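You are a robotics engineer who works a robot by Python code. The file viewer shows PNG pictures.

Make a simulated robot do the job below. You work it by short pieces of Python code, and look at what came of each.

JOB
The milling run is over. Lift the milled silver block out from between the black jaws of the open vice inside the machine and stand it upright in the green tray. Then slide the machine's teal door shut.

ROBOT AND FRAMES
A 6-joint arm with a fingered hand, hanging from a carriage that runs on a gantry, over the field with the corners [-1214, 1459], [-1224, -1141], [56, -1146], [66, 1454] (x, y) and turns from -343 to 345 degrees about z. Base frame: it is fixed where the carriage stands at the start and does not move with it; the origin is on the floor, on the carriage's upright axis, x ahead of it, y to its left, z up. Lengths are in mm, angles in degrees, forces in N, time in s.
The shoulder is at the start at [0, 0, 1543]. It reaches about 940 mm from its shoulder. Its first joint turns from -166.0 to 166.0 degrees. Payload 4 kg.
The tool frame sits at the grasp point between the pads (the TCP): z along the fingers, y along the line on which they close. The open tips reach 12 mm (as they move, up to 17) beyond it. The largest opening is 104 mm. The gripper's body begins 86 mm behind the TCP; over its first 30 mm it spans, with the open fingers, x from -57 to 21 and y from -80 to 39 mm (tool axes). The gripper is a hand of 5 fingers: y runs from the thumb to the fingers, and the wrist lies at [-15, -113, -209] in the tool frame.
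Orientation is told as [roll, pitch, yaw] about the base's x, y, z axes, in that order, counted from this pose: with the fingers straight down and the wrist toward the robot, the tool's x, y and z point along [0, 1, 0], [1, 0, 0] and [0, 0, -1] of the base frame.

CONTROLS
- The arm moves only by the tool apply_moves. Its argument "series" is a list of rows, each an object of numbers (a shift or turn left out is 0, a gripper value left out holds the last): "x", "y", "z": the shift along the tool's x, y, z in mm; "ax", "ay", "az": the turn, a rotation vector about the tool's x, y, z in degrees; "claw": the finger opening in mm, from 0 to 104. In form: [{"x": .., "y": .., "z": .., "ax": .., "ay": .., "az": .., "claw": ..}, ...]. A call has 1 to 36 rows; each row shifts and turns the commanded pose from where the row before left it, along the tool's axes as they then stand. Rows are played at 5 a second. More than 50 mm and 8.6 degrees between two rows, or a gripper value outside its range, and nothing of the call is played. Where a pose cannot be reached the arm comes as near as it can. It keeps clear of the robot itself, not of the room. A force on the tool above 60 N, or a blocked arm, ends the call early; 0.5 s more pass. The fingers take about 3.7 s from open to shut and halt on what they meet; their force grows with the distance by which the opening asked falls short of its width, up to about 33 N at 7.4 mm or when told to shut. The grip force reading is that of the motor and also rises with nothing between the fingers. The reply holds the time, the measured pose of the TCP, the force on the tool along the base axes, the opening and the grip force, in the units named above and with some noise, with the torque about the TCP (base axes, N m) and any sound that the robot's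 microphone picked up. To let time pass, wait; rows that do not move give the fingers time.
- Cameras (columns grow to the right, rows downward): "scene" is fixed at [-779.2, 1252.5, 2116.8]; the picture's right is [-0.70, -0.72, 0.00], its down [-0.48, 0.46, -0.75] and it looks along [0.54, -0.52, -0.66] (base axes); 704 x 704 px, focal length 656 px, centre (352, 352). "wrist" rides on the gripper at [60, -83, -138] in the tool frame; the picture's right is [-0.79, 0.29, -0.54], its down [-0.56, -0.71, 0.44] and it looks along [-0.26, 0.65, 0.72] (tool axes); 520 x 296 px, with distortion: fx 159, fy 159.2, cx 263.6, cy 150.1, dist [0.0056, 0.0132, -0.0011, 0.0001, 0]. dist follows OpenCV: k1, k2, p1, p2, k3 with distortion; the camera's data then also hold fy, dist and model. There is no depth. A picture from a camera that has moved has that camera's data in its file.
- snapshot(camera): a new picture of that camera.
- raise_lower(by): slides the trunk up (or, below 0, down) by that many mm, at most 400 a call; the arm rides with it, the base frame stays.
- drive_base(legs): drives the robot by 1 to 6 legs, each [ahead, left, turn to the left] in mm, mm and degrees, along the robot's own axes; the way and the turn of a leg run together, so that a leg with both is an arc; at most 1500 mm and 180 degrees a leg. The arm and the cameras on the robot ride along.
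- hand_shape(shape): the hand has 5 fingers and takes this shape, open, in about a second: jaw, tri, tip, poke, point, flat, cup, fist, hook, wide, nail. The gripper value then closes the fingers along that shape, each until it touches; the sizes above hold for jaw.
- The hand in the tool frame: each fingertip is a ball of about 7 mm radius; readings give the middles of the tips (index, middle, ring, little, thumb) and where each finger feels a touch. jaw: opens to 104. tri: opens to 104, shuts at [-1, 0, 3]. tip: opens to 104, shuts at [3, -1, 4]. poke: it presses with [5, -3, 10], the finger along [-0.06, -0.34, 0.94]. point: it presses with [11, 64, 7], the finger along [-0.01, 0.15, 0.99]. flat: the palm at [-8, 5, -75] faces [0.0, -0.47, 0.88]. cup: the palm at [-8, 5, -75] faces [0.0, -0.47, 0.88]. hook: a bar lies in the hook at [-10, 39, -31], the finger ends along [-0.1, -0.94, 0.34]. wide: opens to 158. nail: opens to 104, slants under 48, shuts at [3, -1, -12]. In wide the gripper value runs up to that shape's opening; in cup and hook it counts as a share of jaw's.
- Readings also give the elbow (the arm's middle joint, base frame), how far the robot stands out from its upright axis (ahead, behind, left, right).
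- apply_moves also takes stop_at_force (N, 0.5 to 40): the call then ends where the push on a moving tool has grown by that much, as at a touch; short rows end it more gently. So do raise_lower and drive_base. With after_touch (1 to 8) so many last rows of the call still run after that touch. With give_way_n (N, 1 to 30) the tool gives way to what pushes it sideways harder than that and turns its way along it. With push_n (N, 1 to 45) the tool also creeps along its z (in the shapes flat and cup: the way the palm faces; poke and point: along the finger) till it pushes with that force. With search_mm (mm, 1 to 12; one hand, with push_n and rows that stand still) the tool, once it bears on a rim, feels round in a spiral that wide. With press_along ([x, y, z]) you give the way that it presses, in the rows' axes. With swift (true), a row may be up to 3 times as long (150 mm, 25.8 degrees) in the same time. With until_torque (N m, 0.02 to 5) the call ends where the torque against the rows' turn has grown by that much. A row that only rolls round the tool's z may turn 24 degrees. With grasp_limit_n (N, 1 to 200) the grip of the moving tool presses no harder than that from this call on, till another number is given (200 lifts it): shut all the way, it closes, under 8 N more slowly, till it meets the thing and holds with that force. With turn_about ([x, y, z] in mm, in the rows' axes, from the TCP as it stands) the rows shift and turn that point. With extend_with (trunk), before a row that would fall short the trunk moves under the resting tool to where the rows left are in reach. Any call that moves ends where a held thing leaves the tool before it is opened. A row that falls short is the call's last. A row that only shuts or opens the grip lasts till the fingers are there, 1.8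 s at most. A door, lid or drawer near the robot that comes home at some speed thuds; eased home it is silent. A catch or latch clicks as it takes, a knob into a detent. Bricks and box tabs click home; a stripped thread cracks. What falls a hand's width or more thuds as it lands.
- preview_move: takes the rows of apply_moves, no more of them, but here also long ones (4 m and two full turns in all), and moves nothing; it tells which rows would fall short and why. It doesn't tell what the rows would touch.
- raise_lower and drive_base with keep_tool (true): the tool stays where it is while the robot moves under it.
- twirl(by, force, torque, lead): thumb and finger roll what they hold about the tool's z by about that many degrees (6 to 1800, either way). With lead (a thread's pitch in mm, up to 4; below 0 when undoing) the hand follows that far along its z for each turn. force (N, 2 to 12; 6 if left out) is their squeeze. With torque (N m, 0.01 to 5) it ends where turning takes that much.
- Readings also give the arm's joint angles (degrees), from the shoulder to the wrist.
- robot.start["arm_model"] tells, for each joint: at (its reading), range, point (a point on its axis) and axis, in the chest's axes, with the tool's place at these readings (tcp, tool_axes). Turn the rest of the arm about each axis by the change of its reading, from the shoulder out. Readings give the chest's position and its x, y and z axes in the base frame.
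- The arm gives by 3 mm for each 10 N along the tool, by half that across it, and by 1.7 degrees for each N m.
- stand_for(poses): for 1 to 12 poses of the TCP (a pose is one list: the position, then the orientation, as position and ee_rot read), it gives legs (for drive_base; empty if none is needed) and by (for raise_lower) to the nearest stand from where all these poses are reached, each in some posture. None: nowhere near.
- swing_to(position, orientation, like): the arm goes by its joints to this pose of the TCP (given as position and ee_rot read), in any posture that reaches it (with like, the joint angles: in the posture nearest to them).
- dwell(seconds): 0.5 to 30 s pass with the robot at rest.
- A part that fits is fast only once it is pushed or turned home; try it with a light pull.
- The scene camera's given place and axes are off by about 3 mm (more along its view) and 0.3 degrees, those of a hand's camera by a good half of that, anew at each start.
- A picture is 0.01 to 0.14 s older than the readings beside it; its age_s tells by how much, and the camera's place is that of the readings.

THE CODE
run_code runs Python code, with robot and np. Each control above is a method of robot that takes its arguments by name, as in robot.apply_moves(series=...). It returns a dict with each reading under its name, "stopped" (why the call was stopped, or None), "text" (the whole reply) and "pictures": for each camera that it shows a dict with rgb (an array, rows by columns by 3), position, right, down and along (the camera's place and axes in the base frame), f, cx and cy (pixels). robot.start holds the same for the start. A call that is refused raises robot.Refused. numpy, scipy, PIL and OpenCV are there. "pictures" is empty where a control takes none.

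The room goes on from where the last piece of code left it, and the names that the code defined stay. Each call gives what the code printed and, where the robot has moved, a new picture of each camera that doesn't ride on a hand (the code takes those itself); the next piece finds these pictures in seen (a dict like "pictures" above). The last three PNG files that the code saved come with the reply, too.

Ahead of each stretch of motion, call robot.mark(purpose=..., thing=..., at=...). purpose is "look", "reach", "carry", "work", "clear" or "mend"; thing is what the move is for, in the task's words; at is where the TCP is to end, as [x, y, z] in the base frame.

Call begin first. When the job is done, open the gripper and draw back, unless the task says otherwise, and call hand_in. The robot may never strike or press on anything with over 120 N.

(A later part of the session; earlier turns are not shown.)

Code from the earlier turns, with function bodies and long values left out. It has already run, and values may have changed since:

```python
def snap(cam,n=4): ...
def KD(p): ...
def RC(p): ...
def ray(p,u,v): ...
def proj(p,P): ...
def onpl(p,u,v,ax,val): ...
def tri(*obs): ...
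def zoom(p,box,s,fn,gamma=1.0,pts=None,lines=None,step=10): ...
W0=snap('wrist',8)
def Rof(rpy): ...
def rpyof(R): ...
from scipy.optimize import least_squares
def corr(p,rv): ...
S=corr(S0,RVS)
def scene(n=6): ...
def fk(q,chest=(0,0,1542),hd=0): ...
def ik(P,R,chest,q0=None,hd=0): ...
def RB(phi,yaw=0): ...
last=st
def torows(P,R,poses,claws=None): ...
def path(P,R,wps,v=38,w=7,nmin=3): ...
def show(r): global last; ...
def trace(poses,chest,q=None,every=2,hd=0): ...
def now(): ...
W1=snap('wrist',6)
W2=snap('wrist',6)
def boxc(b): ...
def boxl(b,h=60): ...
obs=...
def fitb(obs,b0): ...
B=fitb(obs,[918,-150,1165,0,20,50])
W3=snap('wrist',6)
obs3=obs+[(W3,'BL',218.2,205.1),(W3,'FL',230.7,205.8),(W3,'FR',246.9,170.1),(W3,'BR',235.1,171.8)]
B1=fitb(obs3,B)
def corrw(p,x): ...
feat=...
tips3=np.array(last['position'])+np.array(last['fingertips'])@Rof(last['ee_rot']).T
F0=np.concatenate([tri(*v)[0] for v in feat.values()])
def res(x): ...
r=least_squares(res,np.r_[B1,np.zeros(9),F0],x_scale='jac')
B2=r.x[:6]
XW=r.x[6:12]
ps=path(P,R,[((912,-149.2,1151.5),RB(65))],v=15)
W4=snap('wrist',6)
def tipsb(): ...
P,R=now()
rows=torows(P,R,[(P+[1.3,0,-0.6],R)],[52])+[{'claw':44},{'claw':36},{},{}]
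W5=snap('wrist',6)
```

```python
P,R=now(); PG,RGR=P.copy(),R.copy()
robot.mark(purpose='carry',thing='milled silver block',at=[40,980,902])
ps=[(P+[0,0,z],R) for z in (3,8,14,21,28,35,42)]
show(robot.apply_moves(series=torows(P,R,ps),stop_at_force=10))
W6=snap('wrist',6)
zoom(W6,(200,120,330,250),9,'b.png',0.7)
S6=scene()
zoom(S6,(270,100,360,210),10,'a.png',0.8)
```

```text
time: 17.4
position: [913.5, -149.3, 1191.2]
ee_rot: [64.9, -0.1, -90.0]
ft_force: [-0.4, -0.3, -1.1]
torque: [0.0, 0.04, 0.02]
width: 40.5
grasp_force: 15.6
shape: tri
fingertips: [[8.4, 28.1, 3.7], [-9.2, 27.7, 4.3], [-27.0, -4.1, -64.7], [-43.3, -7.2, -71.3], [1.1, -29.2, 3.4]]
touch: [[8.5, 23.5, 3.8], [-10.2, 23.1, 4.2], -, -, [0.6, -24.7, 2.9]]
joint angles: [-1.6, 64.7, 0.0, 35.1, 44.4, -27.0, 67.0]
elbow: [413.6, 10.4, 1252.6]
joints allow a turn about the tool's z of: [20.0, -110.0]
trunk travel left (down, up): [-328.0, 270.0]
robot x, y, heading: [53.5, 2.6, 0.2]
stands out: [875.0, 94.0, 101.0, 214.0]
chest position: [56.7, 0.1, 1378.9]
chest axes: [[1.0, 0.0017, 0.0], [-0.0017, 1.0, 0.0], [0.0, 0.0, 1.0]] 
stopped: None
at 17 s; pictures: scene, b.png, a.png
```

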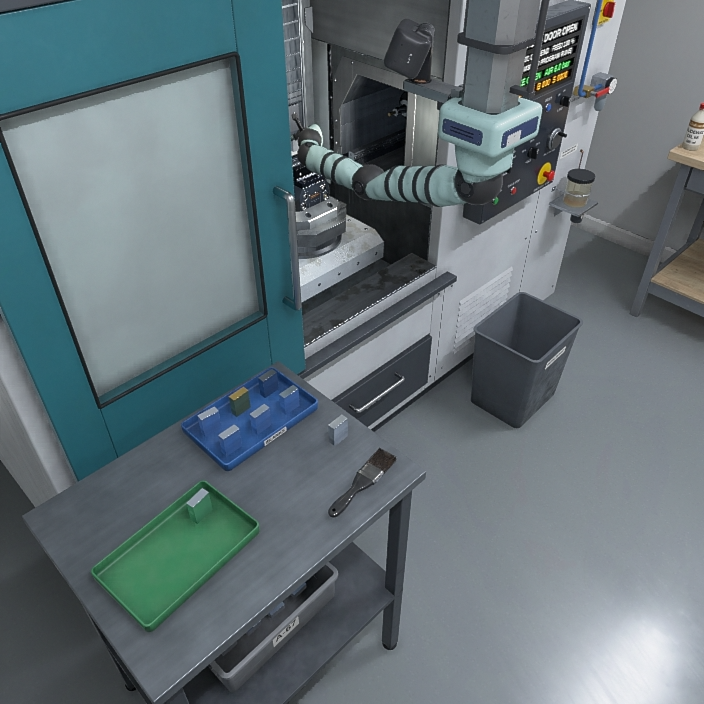

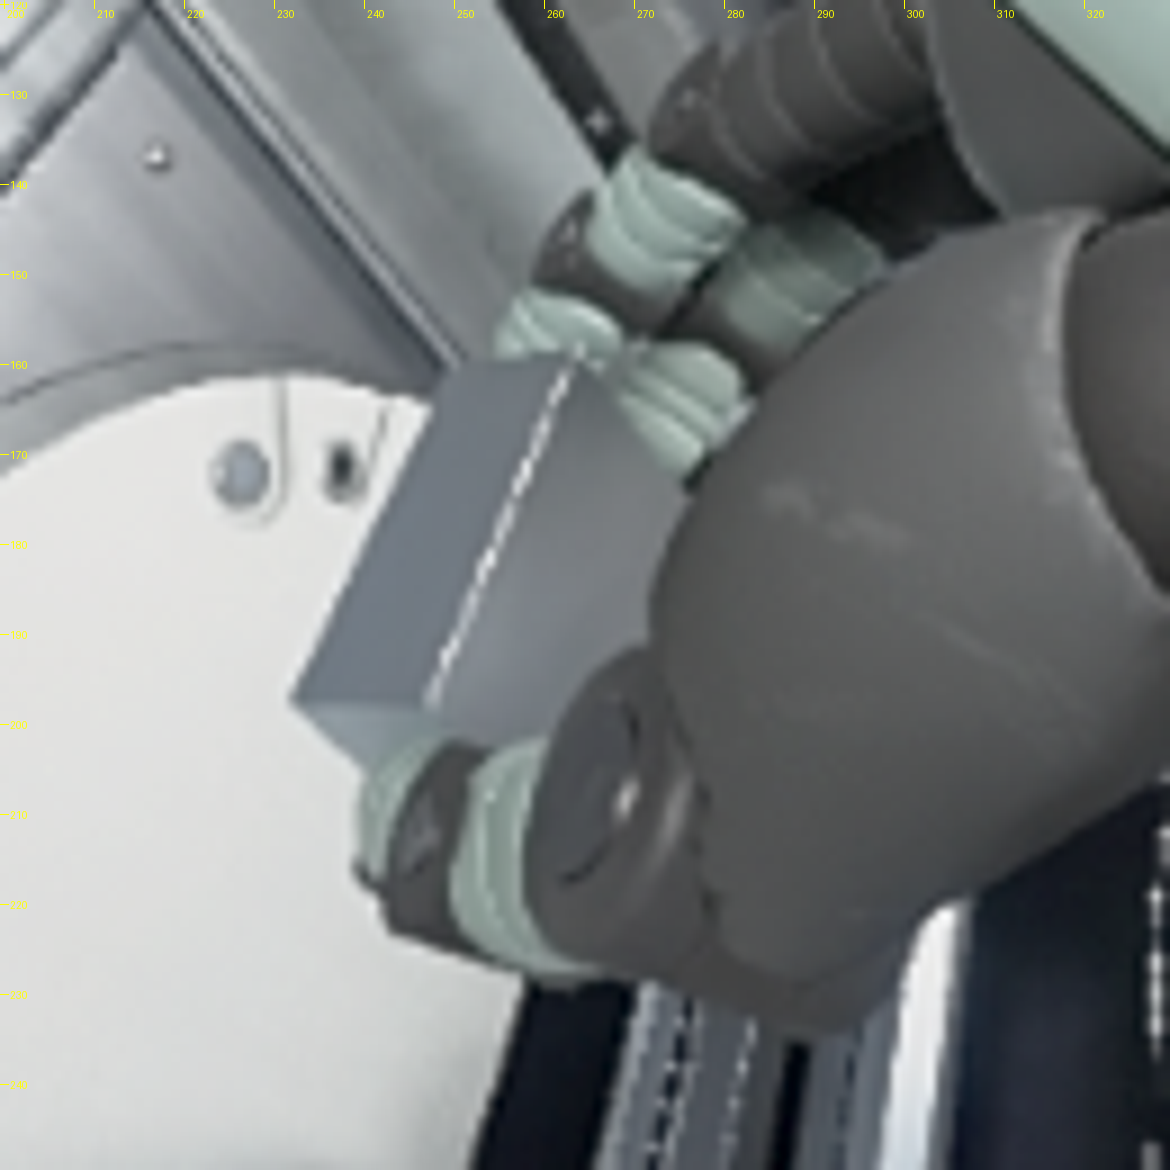

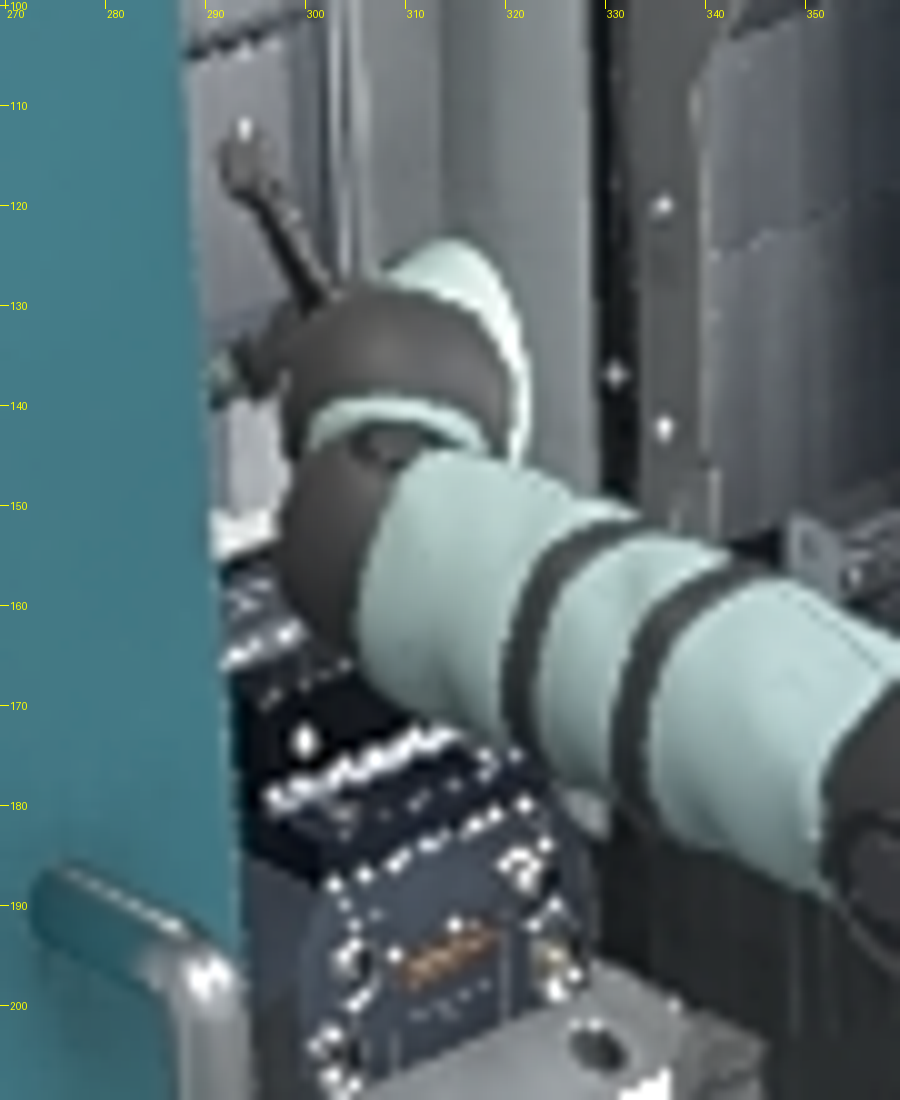

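```python
print('block bottom',onpl(S,293,151.3,0,907))
w1,w2=corrw(W1,XW),corrw(W2,XW)
def vline(obs):
    A=[];b=[]
    for p,u,v in obs:
        o,d=ray(p,u,v);n=np.array([-d[1],d[0]]);n/=np.linalg.norm(n);A.append(n);b.append(n@o[:2])
    x=np.linalg.lstsq(np.array(A),np.array(b),rcond=None)[0];return x,np.array(A)@x-b
print('jamb outer',vline([(S,452,100),(w1,391,60),(w2,437,60)]))
print('jamb inner',vline([(S,440,100),(w1,359,60),(w2,399,60)]))
print('panel edge',vline([(S,477,100),(w1,432,60),(w2,474,60)]))
print('door edge',vline([(S,293,190),(corrw(W0,XW),180,110)]))
best=[]
for bx in (-150,-200,-250,-300):
  for by in (250,300,350,400):
    ch=(bx,by,1379)
    t=[(yaw,)+ik(np.array([0,1005,920]),RB(65,yaw),ch,[-70,30,0,45,10,10,90]) for yaw in (80,95)]
    s=' '.join('T%d el%d j5 %d e%.0f'%(y,q[3],q[4],e) for y,q,e in t)
    for z,yaw in ((1150,0),(1200,0),(1200,15)):
        a,ea=ik(np.array([370,337,z]),RB(85,yaw),ch,[-10,10,0,110,60,-30,50]);b,eb=ik(np.array([370,-370,z]),RB(85,yaw),ch,[50,50,0,45,-20,0,90])
        s+=' | z%d y%d: el%d j5 %d e%.0f -> el%d j5 %d e%.0f'%(z,yaw,a[3],a[4],ea,b[3],b[4],eb)
    print(bx,by,s)
```

```text
block bottom [ 907.   -121.18 1143.47]
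jamb outer (array([ 466.08, -410.82]), array([-0.29,  1.58, -1.39]))
jamb inner (array([ 510.29, -407.63]), array([-0.47,  2.33, -1.99]))
panel edge (array([ 406.06, -458.98]), array([-0.55,  4.28, -3.96]))
door edge (array([431.27, 274.12]), array([0., 0.]))
-150 250 T80 el12 j5 48 e15 T95 el40 j5 31 e0 | z1150 y0: el112 j5 83 e8 -> el61 j5 -25 e0 | z1200 y0: el118 j5 83 e15 -> el67 j5 -26 e0 | z1200 y15: el128 j5 74 e0 -> el43 j5 -46 e0
-150 300 T80 el41 j5 53 e0 T95 el61 j5 32 e0 | z1150 y0: el117 j5 81 e0 -> el40 j5 -27 e0 | z1200 y0: el123 j5 83 e1 -> el49 j5 -27 e0 | z1200 y15: el132 j5 68 e0 -> el12 j5 -45 e15
-150 350 T80 el61 j5 55 e0 T95 el74 j5 33 e0 | z1150 y0: el121 j5 75 e0 -> el12 j5 -26 e19 | z1200 y0: el127 j5 79 e0 -> el12 j5 -27 e7 | z1200 y15: el134 j5 59 e0 -> el12 j5 -41 e51
-150 400 T80 el75 j5 58 e0 T95 el85 j5 34 e0 | z1150 y0: el124 j5 68 e0 -> el12 j5 -23 e57 | z1200 y0: el130 j5 73 e0 -> el12 j5 -24 e45 | z1200 y15: el135 j5 45 e0 -> el12 j5 -37 e87
-200 250 T80 el12 j5 44 e14 T95 el38 j5 26 e0 | z1150 y0: el102 j5 81 e0 -> el50 j5 -20 e0 | z1200 y0: el108 j5 83 e0 -> el57 j5 -21 e0 | z1200 y15: el119 j5 68 e0 -> el26 j5 -41 e0
-200 300 T80 el43 j5 47 e0 T95 el59 j5 26 e0 | z1150 y0: el108 j5 76 e0 -> el12 j5 -22 e2 | z1200 y0: el113 j5 79 e0 -> el34 j5 -22 e0 | z1200 y15: el123 j5 62 e0 -> el12 j5 -38 e30
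-200 350 T80 el62 j5 49 e0 T95 el73 j5 26 e0 | z1150 y0: el112 j5 70 e0 -> el12 j5 -20 e38 | z1200 y0: el117 j5 74 e0 -> el12 j5 -21 e26 | z1200 y15: el125 j5 53 e0 -> el12 j5 -35 e66
-200 400 T80 el75 j5 50 e0 T95 el84 j5 25 e0 | z1150 y0: el115 j5 63 e0 -> el12 j5 -18 e75 | z1200 y0: el120 j5 68 e0 -> el12 j5 -19 e64 | z1200 y15: el126 j5 41 e0 -> el12 j5 -32 e102
-250 250 T80 el12 j5 39 e16 T95 el33 j5 20 e0 | z1150 y0: el92 j5 76 e0 -> el33 j5 -15 e0 | z1200 y0: el97 j5 78 e0 -> el43 j5 -16 e0 | z1200 y15: el110 j5 62 e0 -> el12 j5 -35 e14
-250 300 T80 el42 j5 41 e0 T95 el56 j5 19 e0 | z1150 y0: el98 j5 72 e0 -> el12 j5 -16 e24 | z1200 y0: el103 j5 74 e0 -> el12 j5 -17 e12 | z1200 y15: el114 j5 56 e0 -> el12 j5 -32 e49
-250 350 T80 el61 j5 42 e0 T95 el71 j5 18 e0 | z1150 y0: el102 j5 66 e0 -> el12 j5 -15 e60 | z1200 y0: el107 j5 69 e0 -> el12 j5 -16 e49 | z1200 y15: el116 j5 47 e0 -> el12 j5 -30 e84
-250 400 T80 el75 j5 43 e0 T95 el82 j5 17 e0 | z1150 y0: el105 j5 60 e0 -> el12 j5 -14 e98 | z1200 y0: el110 j5 64 e0 -> el12 j5 -14 e87 | z1200 y15: el117 j5 37 e0 -> el12 j5 -27 e120
-300 250 T80 el12 j5 34 e21 T95 el16 j5 15 e0 | z1150 y0: el80 j5 72 e0 -> el12 j5 -10 e17 | z1200 y0: el86 j5 74 e0 -> el12 j5 -11 e4 | z1200 y15: el100 j5 56 e0 -> el12 j5 -28 e36
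-300 300 T80 el38 j5 36 e0 T95 el51 j5 13 e0 | z1150 y0: el86 j5 67 e0 -> el12 j5 -10 e51 | z1200 y0: el91 j5 70 e0 -> el12 j5 -11 e39 | z1200 y15: el103 j5 50 e0 -> el12 j5 -26 e71
-300 350 T80 el59 j5 36 e0 T95 el66 j5 12 e0 | z1150 y0: el91 j5 62 e0 -> el12 j5 -10 e87 | z1200 y0: el96 j5 65 e0 -> el12 j5 -11 e75 | z1200 y15: el106 j5 43 e0 -> el12 j5 -24 e106
-300 400 T80 el73 j5 35 e0 T95 el78 j5 9 e0 | z1150 y0: el94 j5 56 e0 -> el12 j5 -10 e123 | z1200 y0: el99 j5 59 e0 -> el12 j5 -10 e112 | z1200 y15: el107 j5 34 e0 -> el12 j5 -23 e142
at 17 s; pictures: none, as the robot has not moved
```

```python
robot.mark(purpose='carry',thing='milled silver block',at=[0,1005,915])
show(robot.drive_base(legs=[[-267,130,0]]))
P,R=now()
ps=path(P,R,[((385,95,1172),RB(65,35)),((235,330,1130),RB(65,62)),((105,600,1075),RB(65,82)),((0,860,1010),RB(65,95))],v=40)
trace(ps,last['chest position'])
rows=torows(P,R,ps)
print(len(rows),robot.preview_move(series=rows)['text'])
print('min dist handle',min(np.linalg.norm(p[:2]-[365,337]) for p,r in ps),'edge',min(np.linalg.norm(p[:2]-[430,277]) for p,r in ps))
W7=snap('wrist',6)
zoom(W7,(0,0,520,296),3,'a.png',0.9,step=20)
```

```text
time: 19.5
position: [644.8, -16.8, 1192.4]
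ee_rot: [64.9, -0.1, -89.9]
ft_force: [1.4, 0.2, -0.9]
torque: [-0.01, 0.01, 0.04]
width: 40.3
grasp_force: 16.2
shape: tri
fingertips: [[8.4, 28.1, 3.7], [-9.2, 27.7, 4.3], [-27.0, -4.1, -64.7], [-43.3, -7.2, -71.3], [-0.1, -30.9, 3.2]]
touch: [[7.7, 22.9, 4.2], [-10.3, 22.6, 4.1], -, -, [-0.4, -25.0, 3.1]]
joint angles: [-1.5, 64.7, 0.0, 35.1, 44.3, -26.9, 67.0]
elbow: [145.1, 138.9, 1252.8]
trunk travel left (down, up): [-330.0, 268.0]
robot x, y, heading: [-212.5, 129.0, 0.4]
stands out: [875.0, 94.0, 101.0, 214.0]
chest position: [-211.2, 130.4, 1379.7]
chest axes: [[1.0, 0.0051, 0.0], [-0.0051, 1.0, 0.0], [0.0, 0.0, 1.0]] 
stopped: None
0 tcp [ 630.  -14. 1192.] q [ -2.  59.  47.  45. -32.  62.] e0.0 el [ 130.  140. 1218.] j5 [ 376.  147. 1251.] wr [ 431.   93. 1267.] cam [ 528.   66. 1305.]
2 tcp [ 560.    3. 1189.] q [ -1.  43.  80.  44. -47.  51.] e0.0 el [  73.  133. 1130.] j5 [ 299.  135. 1233.] wr [ 347.   81. 1264.] cam [ 447.   68. 1301.]
4 tcp [ 483.   34. 1183.] q [  1.  30. 103.  36. -59.  49.] e0.0 el [  10.  126. 1074.] j5 [ 215.  121. 1215.] wr [ 260.   74. 1258.] cam [ 361.   78. 1296.]
6 tcp [ 417.   72. 1176.] q [  6.  19. 118.  10. -67.  67.] e0.0 el [ -52.  113. 1037.] j5 [ 140.   93. 1194.] wr [ 190.   74. 1251.] cam [ 289.   95. 1289.]
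8 tcp [ 362.  117. 1168.] q [ 15.  14. 128. -37. -68. 105.] e0.0 el [ -87.   96. 1024.] j5 [  88.   48. 1194.] wr [ 138.   84. 1243.] cam [ 232.  120. 1281.]
10 tcp [ 316.  179. 1157.] q [ 15.  10. 134. -55. -66. 120.] e0.0 el [-110.  104. 1017.] j5 [  57.   60. 1196.] wr [  98.  116. 1232.] cam [ 187.  165. 1270.]
12 tcp [ 276.  252. 1144.] q [  6.   4. 138. -50. -65. 115.] e0.0 el [-147.  123. 1007.] j5 [  32.  104. 1179.] wr [  68.  161. 1219.] cam [ 150.  220. 1257.]
14 tcp [ 238.  324. 1131.] q [ -8.  -2. 139. -30. -64.  97.] e0.0 el [-189.  134. 1003.] j5 [   4.  161. 1156.] wr [  45.  207. 1206.] cam [ 117.  277. 1244.]
16 tcp [ 201.  394. 1118.] q [-32.  -6. 138.   9. -62.  68.] e0.0 el [-211.  131. 1002.] j5 [ -35.  239. 1140.] wr [  20.  258. 1193.] cam [  86.  335. 1230.]
18 tcp [ 167.  464. 1104.] q [-49.  -4. 134.  31. -58.  53.] e0.0 el [-202.  141. 1002.] j5 [ -65.  301. 1135.] wr [  -2.  313. 1179.] cam [  57.  395. 1216.]
20 tcp [ 134.  536. 1089.] q [-60.  -0. 128.  37. -53.  51.] e0.0 el [-193.  162. 1004.] j5 [ -86.  351. 1126.] wr [ -20.  370. 1164.] cam [  31.  457. 1202.]
22 tcp [ 102.  607. 1073.] q [-68.   4. 120.  37. -49.  53.] e0.0 el [-186.  191. 1008.] j5 [-100.  399. 1113.] wr [ -37.  428. 1148.] cam [   6.  520. 1186.]
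24 tcp [  71.  679. 1057.] q [-74.  10. 109.  37. -44.  56.] e0.0 el [-182.  228. 1016.] j5 [-117.  452. 1101.] wr [ -56.  491. 1131.] cam [ -19.  585. 1169.]
26 tcp [  42.  751. 1039.] q [-78.  17.  96.  34. -39.  61.] e0.0 el [-181.  271. 1030.] j5 [-129.  507. 1089.] wr [ -73.  556. 1114.] cam [ -42.  652. 1151.]
28 tcp [  14.  824. 1020.] q [-80.  25.  79.  30. -32.  67.] e0.0 el [-179.  319. 1054.] j5 [-139.  564. 1078.] wr [ -89.  622. 1095.] cam [ -64.  719. 1132.]
30 tcp [  -0.  860. 1010.] q [-82.  30.  69.  28. -28.  70.] e0.0 el [-179.  347. 1072.] j5 [-142.  593. 1074.] wr [ -96.  655. 1085.] cam [ -74.  753. 1123.]
31 every row is in reach
fingertips at the last pose, as now bent (base frame): [[26.0, 869.0, 1016.0], [27.0, 861.0, 1000.0], [1.0, 789.0, 1013.0], [-1.0, 777.0, 1001.0], [-31.0, 860.0, 1009.0]]
min dist handle 118.42328748505123 edge 148.27369309743614
at 20 s; pictures: scene, a.png
```

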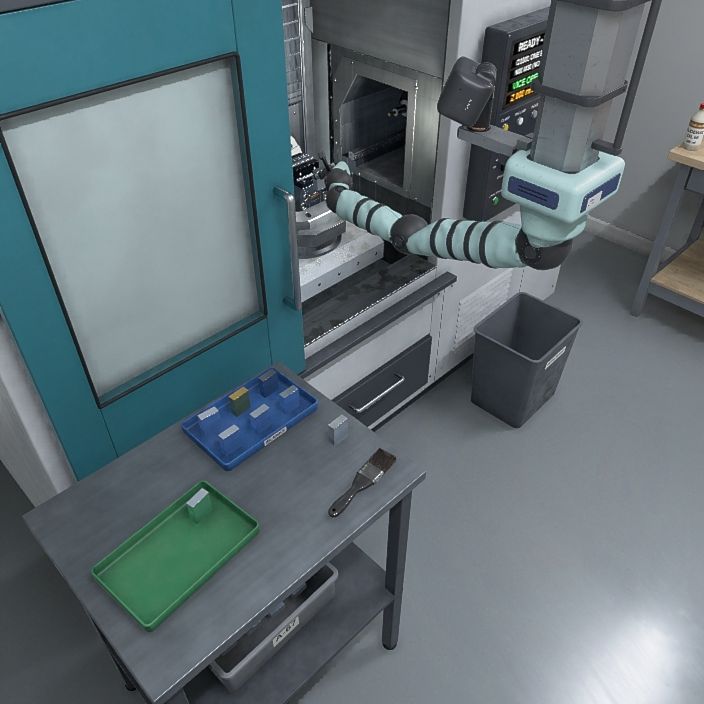

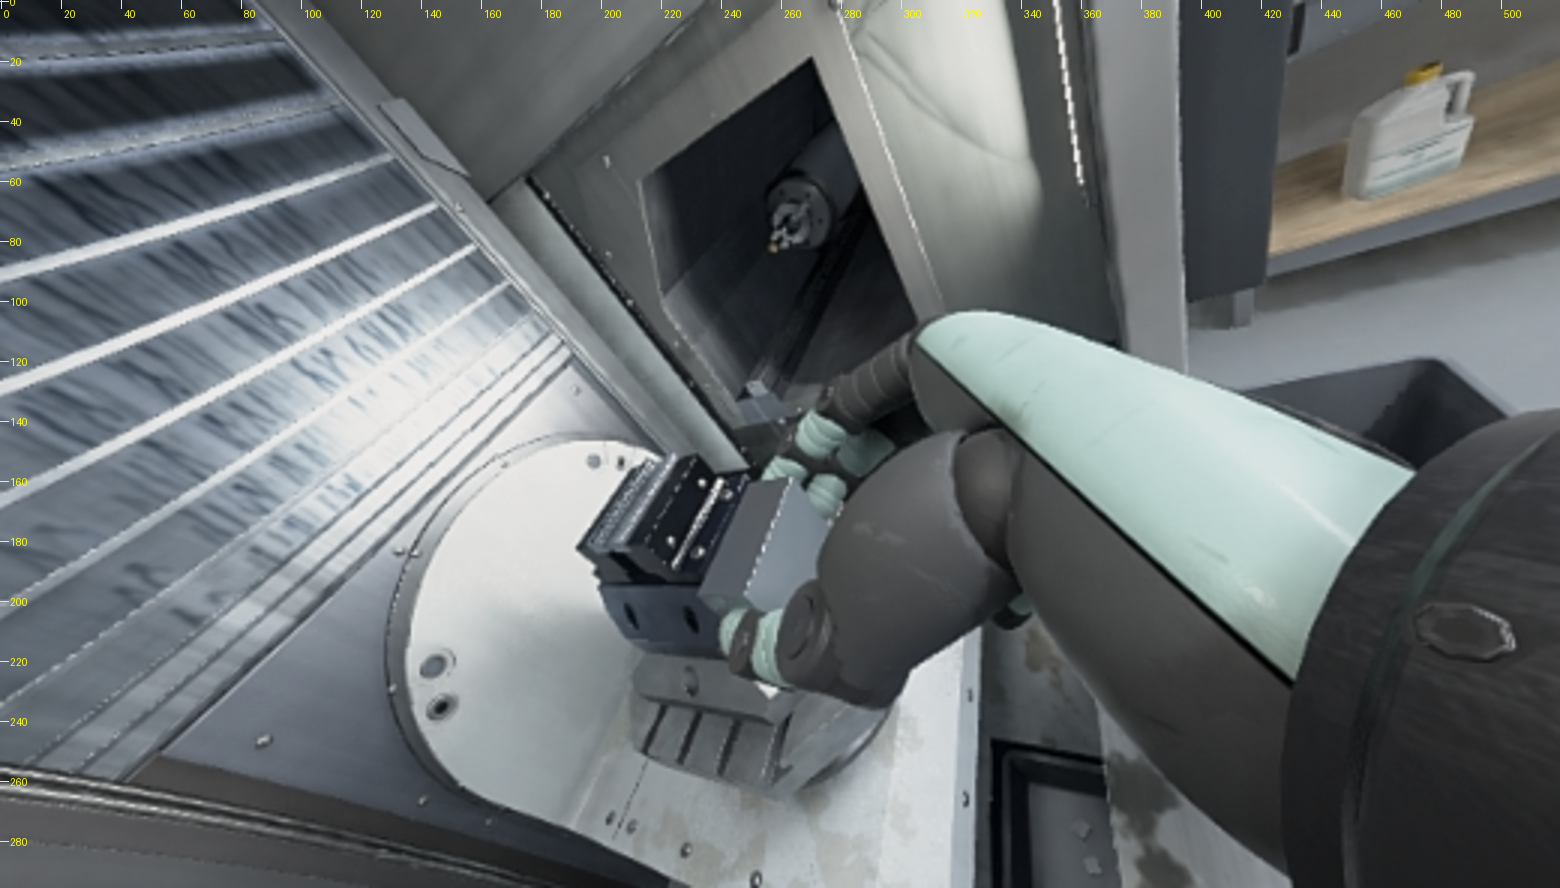

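```python
P,R=now()
ps=path(P,R,[((390,90,1160),RB(65,21)),((235,330,1110),RB(65,52)),((105,600,1060),RB(65,81)),((0,860,1010),RB(65,95))],v=40)
trace(ps,last['chest position'])
rows=torows(P,R,ps)
print(len(rows),robot.preview_move(series=rows)['text'])
print('min dist handle',min(np.linalg.norm(p[:2]-[365,337]) for p,r in ps),'edge',min(np.linalg.norm(p[:2]-[430,277]) for p,r in ps))
```

```text
0 tcp [ 630.  -14. 1191.] q [ -2.  59.  46.  46. -31.  62.] e0.0 el [ 131.  142. 1220.] j5 [ 378.  150. 1251.] wr [ 432.   95. 1266.] cam [ 529.   67. 1304.]
2 tcp [ 560.    3. 1185.] q [ -2.  44.  77.  50. -43.  49.] e0.0 el [  78.  143. 1137.] j5 [ 308.  152. 1233.] wr [ 353.   95. 1260.] cam [ 452.   75. 1297.]
4 tcp [ 484.   33. 1175.] q [ -4.  32.  99.  53. -52.  40.] e0.0 el [  22.  147. 1083.] j5 [ 229.  163. 1219.] wr [ 268.  103. 1250.] cam [ 369.   93. 1288.]
6 tcp [ 418.   70. 1165.] q [ -7.  23. 115.  57. -57.  32.] e0.0 el [ -29.  154. 1049.] j5 [ 160.  179. 1209.] wr [ 196.  117. 1240.] cam [ 297.  118. 1278.]
8 tcp [ 364.  115. 1154.] q [-11.  15. 126.  57. -61.  30.] e0.0 el [ -80.  157. 1026.] j5 [  99.  192. 1195.] wr [ 138.  133. 1229.] cam [ 238.  147. 1267.]
10 tcp [ 318.  177. 1140.] q [-18.   7. 134.  53. -62.  33.] e0.0 el [-131.  156. 1012.] j5 [  45.  212. 1179.] wr [  92.  161. 1215.] cam [ 189.  190. 1253.]
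12 tcp [ 278.  249. 1126.] q [-27.   1. 137.  52. -60.  36.] e0.0 el [-170.  152. 1005.] j5 [  -0.  240. 1164.] wr [  56.  200. 1201.] cam [ 148.  243. 1239.]
14 tcp [ 240.  322. 1112.] q [-38.  -2. 138.  50. -57.  39.] e0.0 el [-194.  144. 1003.] j5 [ -37.  267. 1151.] wr [  28.  241. 1186.] cam [ 112.  296. 1224.]
16 tcp [ 203.  391. 1098.] q [-49.  -4. 136.  51. -53.  41.] e0.0 el [-203.  140. 1002.] j5 [ -66.  295. 1140.] wr [   4.  282. 1173.] cam [  80.  349. 1211.]
18 tcp [ 168.  461. 1085.] q [-57.  -3. 132.  49. -50.  44.] e0.0 el [-202.  145. 1002.] j5 [ -86.  326. 1128.] wr [ -15.  328. 1160.] cam [  52.  404. 1198.]
20 tcp [ 135.  533. 1072.] q [-64.  -1. 126.  44. -48.  49.] e0.0 el [-196.  160. 1003.] j5 [ -98.  360. 1115.] wr [ -29.  376. 1147.] cam [  27.  460. 1185.]
22 tcp [ 103.  605. 1059.] q [-68.   3. 118.  37. -47.  55.] e0.0 el [-189.  184. 1006.] j5 [-103.  397. 1102.] wr [ -39.  428. 1134.] cam [   6.  519. 1172.]
24 tcp [  72.  677. 1045.] q [-74.   9. 108.  37. -42.  57.] e0.0 el [-184.  224. 1015.] j5 [-119.  451. 1092.] wr [ -58.  491. 1120.] cam [ -19.  585. 1158.]
26 tcp [  42.  750. 1031.] q [-78.  16.  95.  35. -38.  62.] e0.0 el [-181.  269. 1029.] j5 [-130.  506. 1083.] wr [ -74.  556. 1106.] cam [ -42.  652. 1144.]
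28 tcp [  14.  823. 1017.] q [-81.  25.  79.  30. -32.  67.] e0.0 el [-180.  319. 1054.] j5 [-139.  563. 1076.] wr [ -89.  621. 1092.] cam [ -64.  719. 1130.]
30 tcp [   0.  860. 1010.] q [-82.  30.  69.  28. -28.  70.] e0.0 el [-179.  347. 1072.] j5 [-142.  593. 1074.] wr [ -96.  655. 1085.] cam [ -74.  753. 1123.]
31 every row is in reach
fingertips at the last pose, as now bent (base frame): [[27.0, 869.0, 1015.0], [28.0, 862.0, 999.0], [2.0, 790.0, 1012.0], [0.0, 777.0, 1000.0], [-30.0, 860.0, 1008.0]]
min dist handle 118.15252757969509 edge 147.76237511543087
at 20 s; pictures: scene
```

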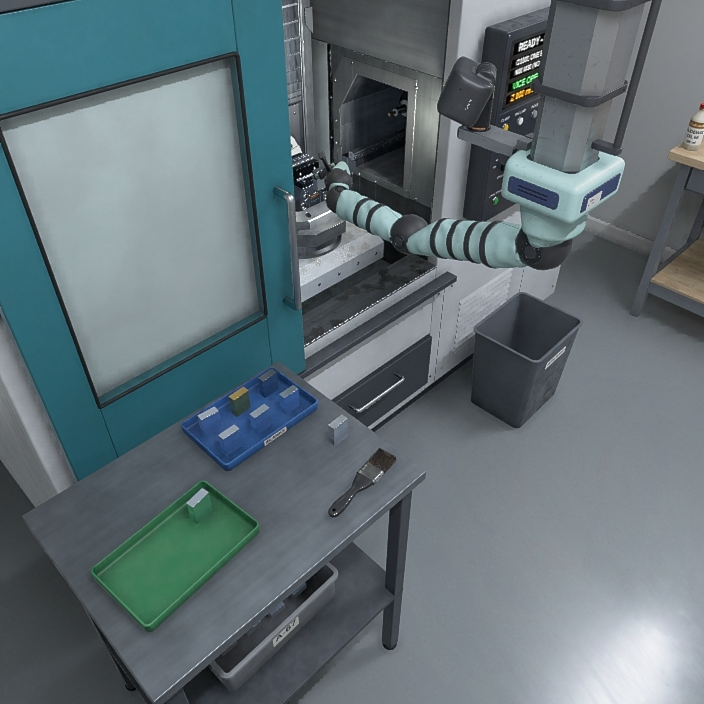

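```python
show(robot.apply_moves(series=rows))
W8=snap('wrist',6); S8=scene()
zoom(W8,(0,0,520,296),3,'a.png',0.9,step=20)
zoom(S8,(150,400,330,560),7,'b.png',0.9)
```

```text
time: 26.2
position: [0.9, 858.7, 1009.2]
ee_rot: [65.1, 0.0, 4.9]
ft_force: [0.0, 0.9, -1.1]
torque: [-0.01, -0.05, -0.01]
width: 40.3
grasp_force: 15.8
shape: tri
fingertips: [[8.4, 28.1, 3.7], [-9.2, 27.7, 4.3], [-27.0, -4.1, -64.7], [-43.3, -7.2, -71.3], [-0.1, -30.9, 3.2]]
touch: [[7.8, 22.8, 4.5], [-10.5, 23.0, 3.7], -, -, [-0.5, -25.1, 2.1]]
joint angles: [-81.1, 29.7, 0.0, 69.4, 28.0, -27.7, 69.8]
elbow: [-177.9, 346.6, 1072.5]
joints allow a turn about the tool's z of: [60.0, -90.0]
trunk travel left (down, up): [-330.0, 268.0]
robot x, y, heading: [-212.9, 129.2, 0.4]
stands out: [311.0, 94.0, 749.0, 94.0]
chest position: [-211.6, 130.4, 1379.7]
chest axes: [[1.0, 0.0051, 0.0], [-0.0051, 1.0, -0.0003], [0.0, 0.0003, 1.0]] 
stopped: None
at 26 s; pictures: scene, a.png, b.png
```

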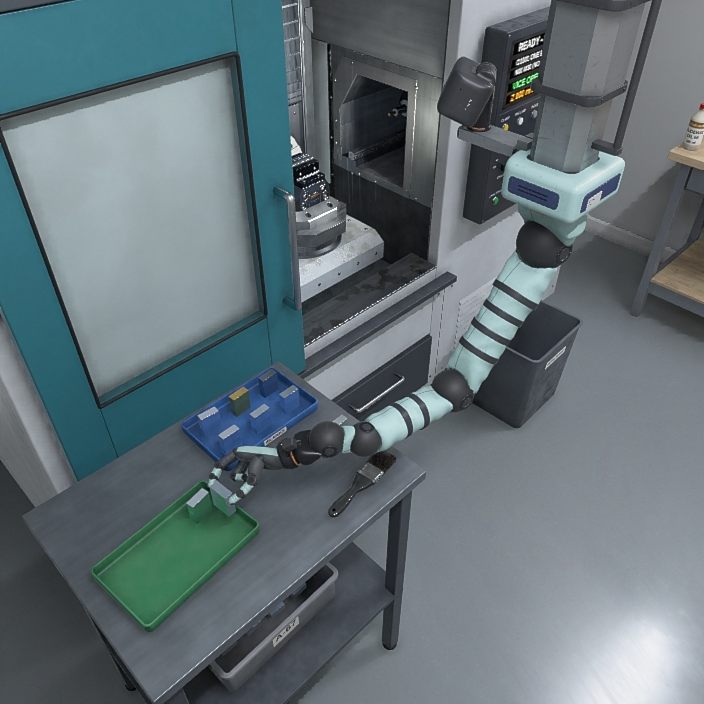

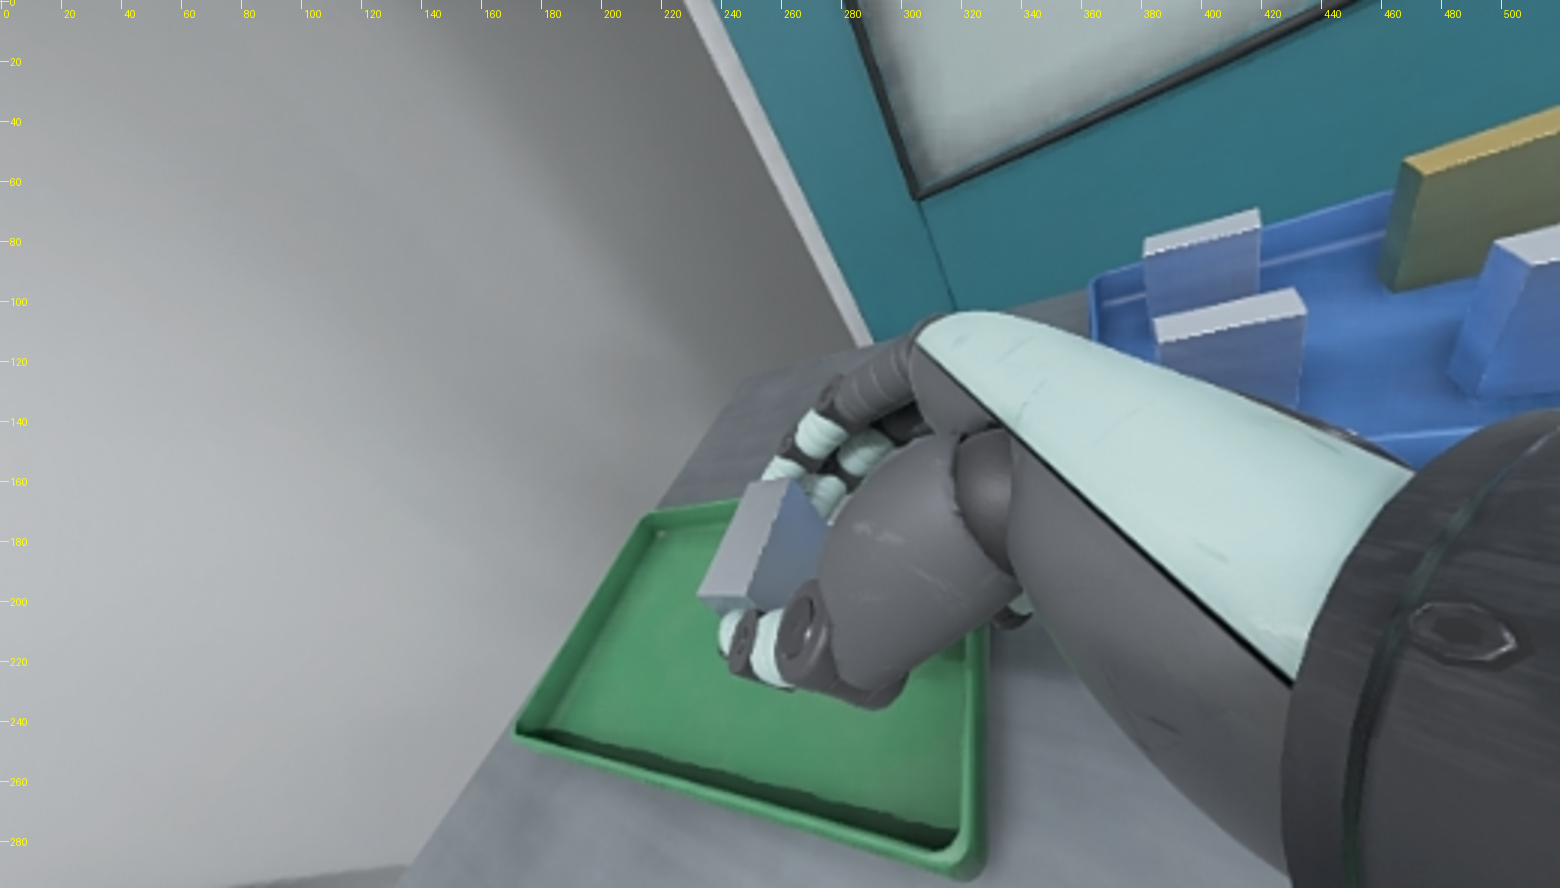

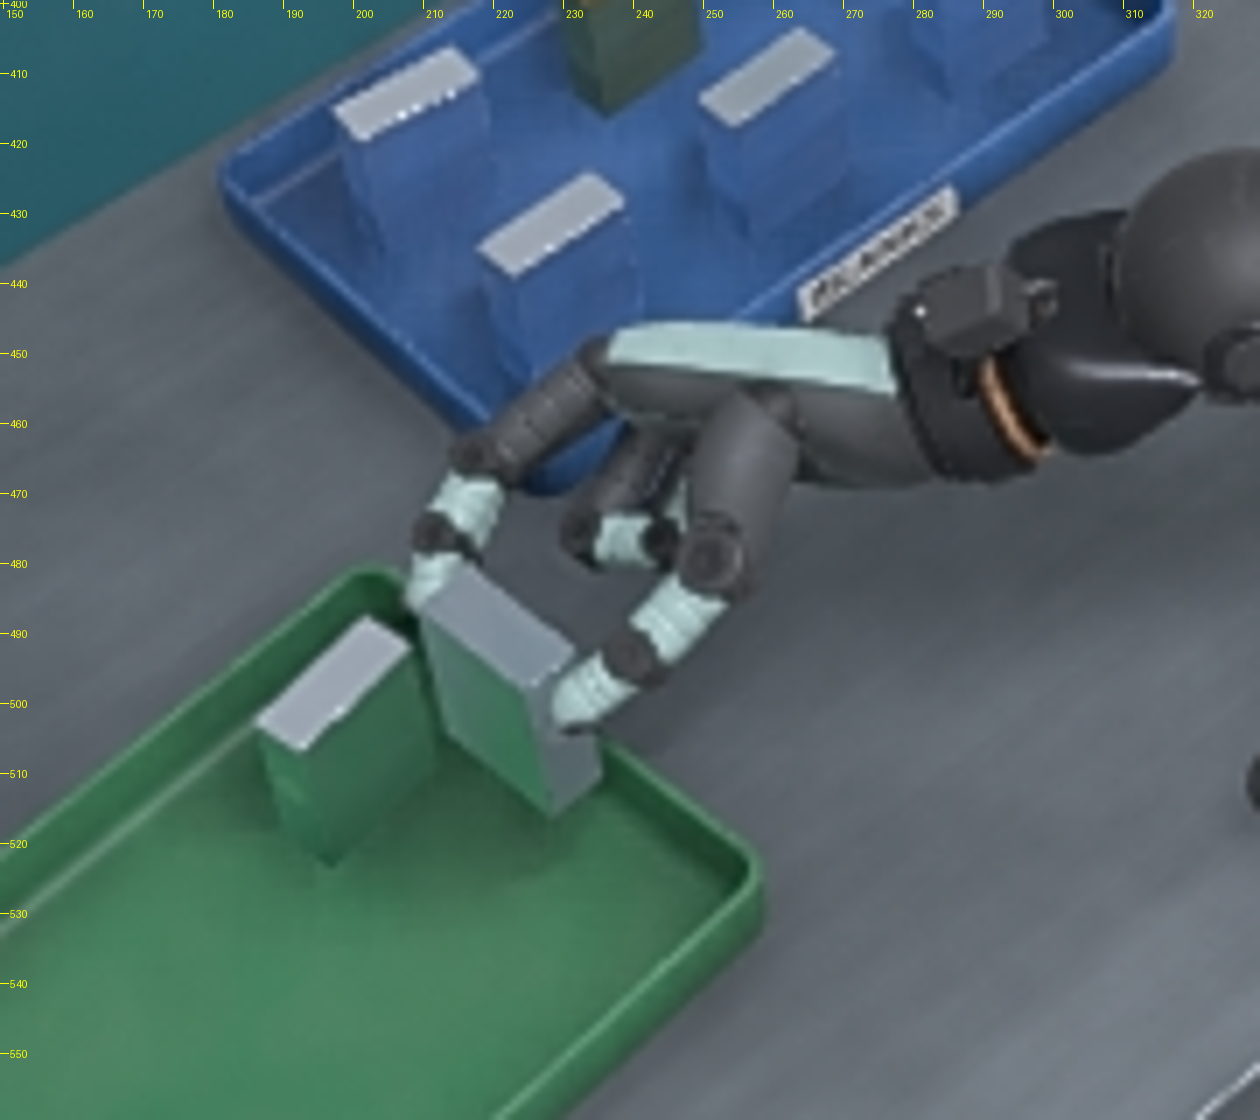

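```python
w8=corrw(W8,XW)
print('tray corners',[tri((S,*a),(w8,*b)) for a,b in [((257.5,523),(320,287)),((149,626),(171.5,244)),((91.5,570),(215,171))]])
print('brass bottom',tri((S,236.3,416),(w8,464.5,97)),'brass top',tri((S,233,400),(w8,473,57.5)))
print('blank top',tri((S,223,439),(w8,386.3,113.6)),tri((S,238.8,428.4),(w8,435,103.6)))
print('window corner',tri((S,99.5,407.5),(w8,305.5,66.5)))
P,R=now()
Bn=[*(P+R@[0,-1,2.5])[:2],P[2]+14,95,20,48]
zoom(S8,(195,465,255,525),16,'b.png',0.9,lines=boxl(Bn),pts=tipsb())
zoom(w8,(200,120,330,250),9,'a.png',0.8,lines=boxl(Bn))
```

```text
tray corners [(array([-53.22, 818.76, 905.  ]), array([2.45, 2.45])), (array([ -85.04, 1110.13,  905.53]), array([2.25, 2.25])), (array([  99.45, 1130.18,  906.54]), array([2.9, 2.9]))]
brass bottom (array([252.35, 648.59, 886.79]), array([3.41, 3.41])) brass top (array([247.81, 652.29, 950.78]), array([3.74, 3.74]))
blank top (array([169.71, 743.66, 942.25]), array([3.38, 3.38])) (array([166.85, 697.55, 945.91]), array([3.69, 3.69]))
window corner (array([431.09, 911.41, 977.02]), array([3.21, 3.21]))
at 26 s; pictures: b.png, a.png
```

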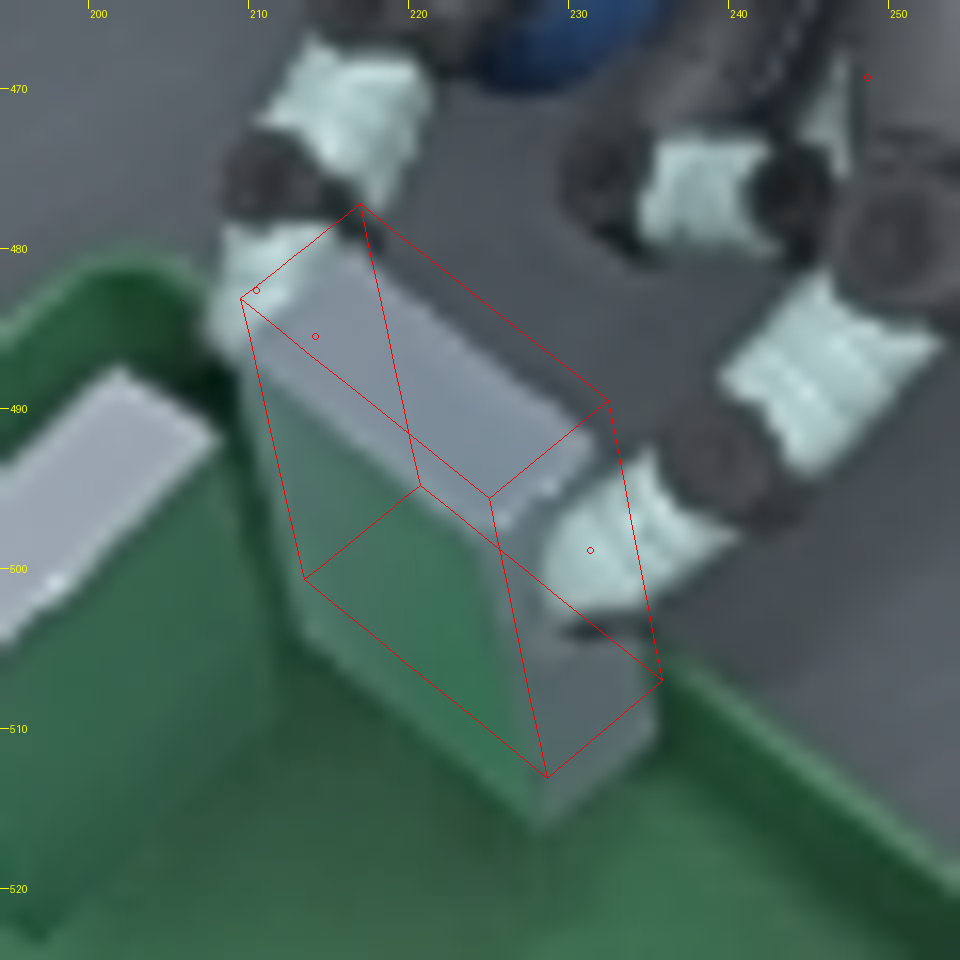

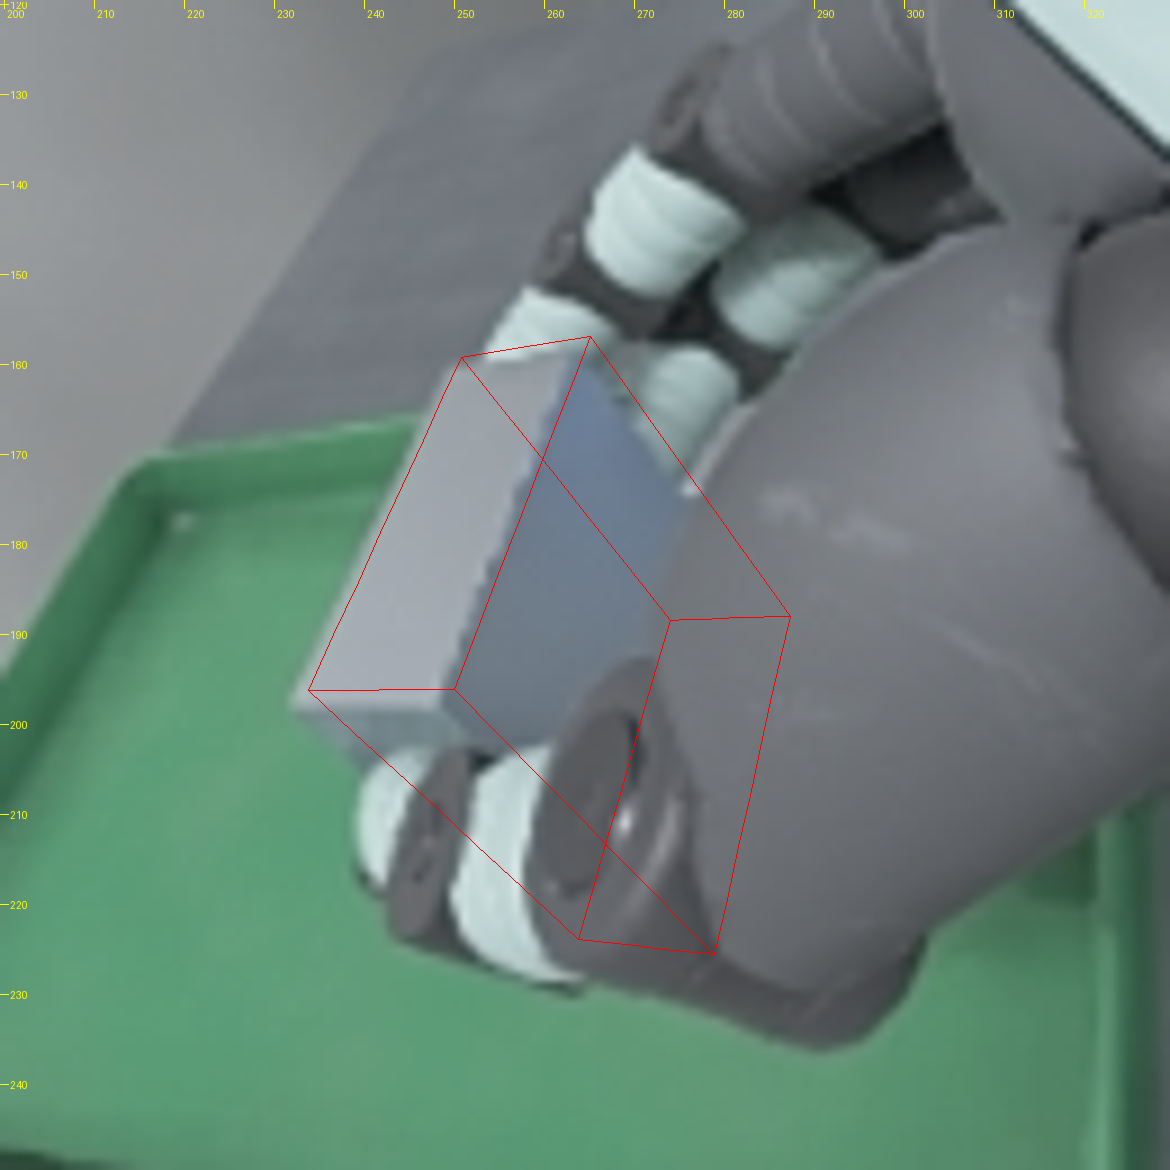

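```python
robot.mark(purpose='carry',thing='milled silver block',at=[-2,1013,934])
show(robot.drive_base(legs=[[0,148,0]]))
P,R=now()
ps=path(P,R,[((-2,1013,952),RB(65,95))],v=20)
show(robot.apply_moves(series=torows(P,R,ps)))
W9=snap('wrist',6); S9=scene()
zoom(W9,(0,0,520,296),3,'a.png',0.9,step=20)
zoom(S9,(80,460,300,640),6,'b.png',0.9)
```

```text
time: 27.8
position: [2.3, 1006.0, 1010.4]
ee_rot: [65.1, -0.1, 4.8]
ft_force: [-0.6, -0.3, -0.8]
torque: [-0.01, -0.03, -0.02]
width: 40.3
grasp_force: 16.1
shape: tri
fingertips: [[8.4, 28.1, 3.7], [-9.2, 27.7, 4.3], [-27.0, -4.1, -64.7], [-43.3, -7.2, -71.3], [-0.1, -30.9, 3.2]]
touch: [[8.1, 23.1, 3.8], [-10.4, 23.2, 3.9], -, -, [0.4, -25.2, 3.0]]
joint angles: [-81.1, 29.7, 0.0, 69.4, 28.0, -27.7, 69.8]
elbow: [-183.0, 494.2, 1071.6]
trunk travel left (down, up): [-330.0, 268.0]
robot x, y, heading: [-214.5, 279.1, -0.0]
stands out: [311.0, 94.0, 750.0, 94.0]
chest position: [-213.9, 276.3, 1379.2]
chest axes: [[1.0, 0.0025, 0.0], [-0.0025, 1.0, -0.0001], [0.0, 0.0001, 1.0]] 
stopped: None
time: 29.1
position: [-2.9, 1012.1, 951.8]
ee_rot: [65.1, -0.1, 4.8]
ft_force: [-0.4, 0.0, -1.3]
torque: [0.0, 0.03, 0.0]
width: 40.3
grasp_force: 15.7
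shape: tri
fingertips: [[8.4, 28.1, 3.7], [-9.2, 27.7, 4.3], [-27.0, -4.1, -64.7], [-43.3, -7.2, -71.3], [-0.1, -30.9, 3.2]]
touch: [[7.0, 23.0, 4.3], [-10.0, 22.2, 4.0], -, -, [-0.3, -25.0, 2.8]]
joint angles: [-81.2, 31.3, 0.0, 56.0, 25.9, -17.1, 75.6]
elbow: [-177.8, 500.9, 1075.9]
joints allow a turn about the tool's z of: [80.0, -70.0]
trunk travel left (down, up): [-330.0, 268.0]
robot x, y, heading: [-213.4, 278.4, 0.1]
stands out: [311.0, 94.0, 756.0, 94.0]
chest position: [-213.2, 277.5, 1380.9]
chest axes: [[1.0, 0.0025, 0.0], [-0.0025, 1.0, -0.0001], [0.0, 0.0001, 1.0]] 
stopped: None
at 29 s; pictures: scene, a.png, b.png
```

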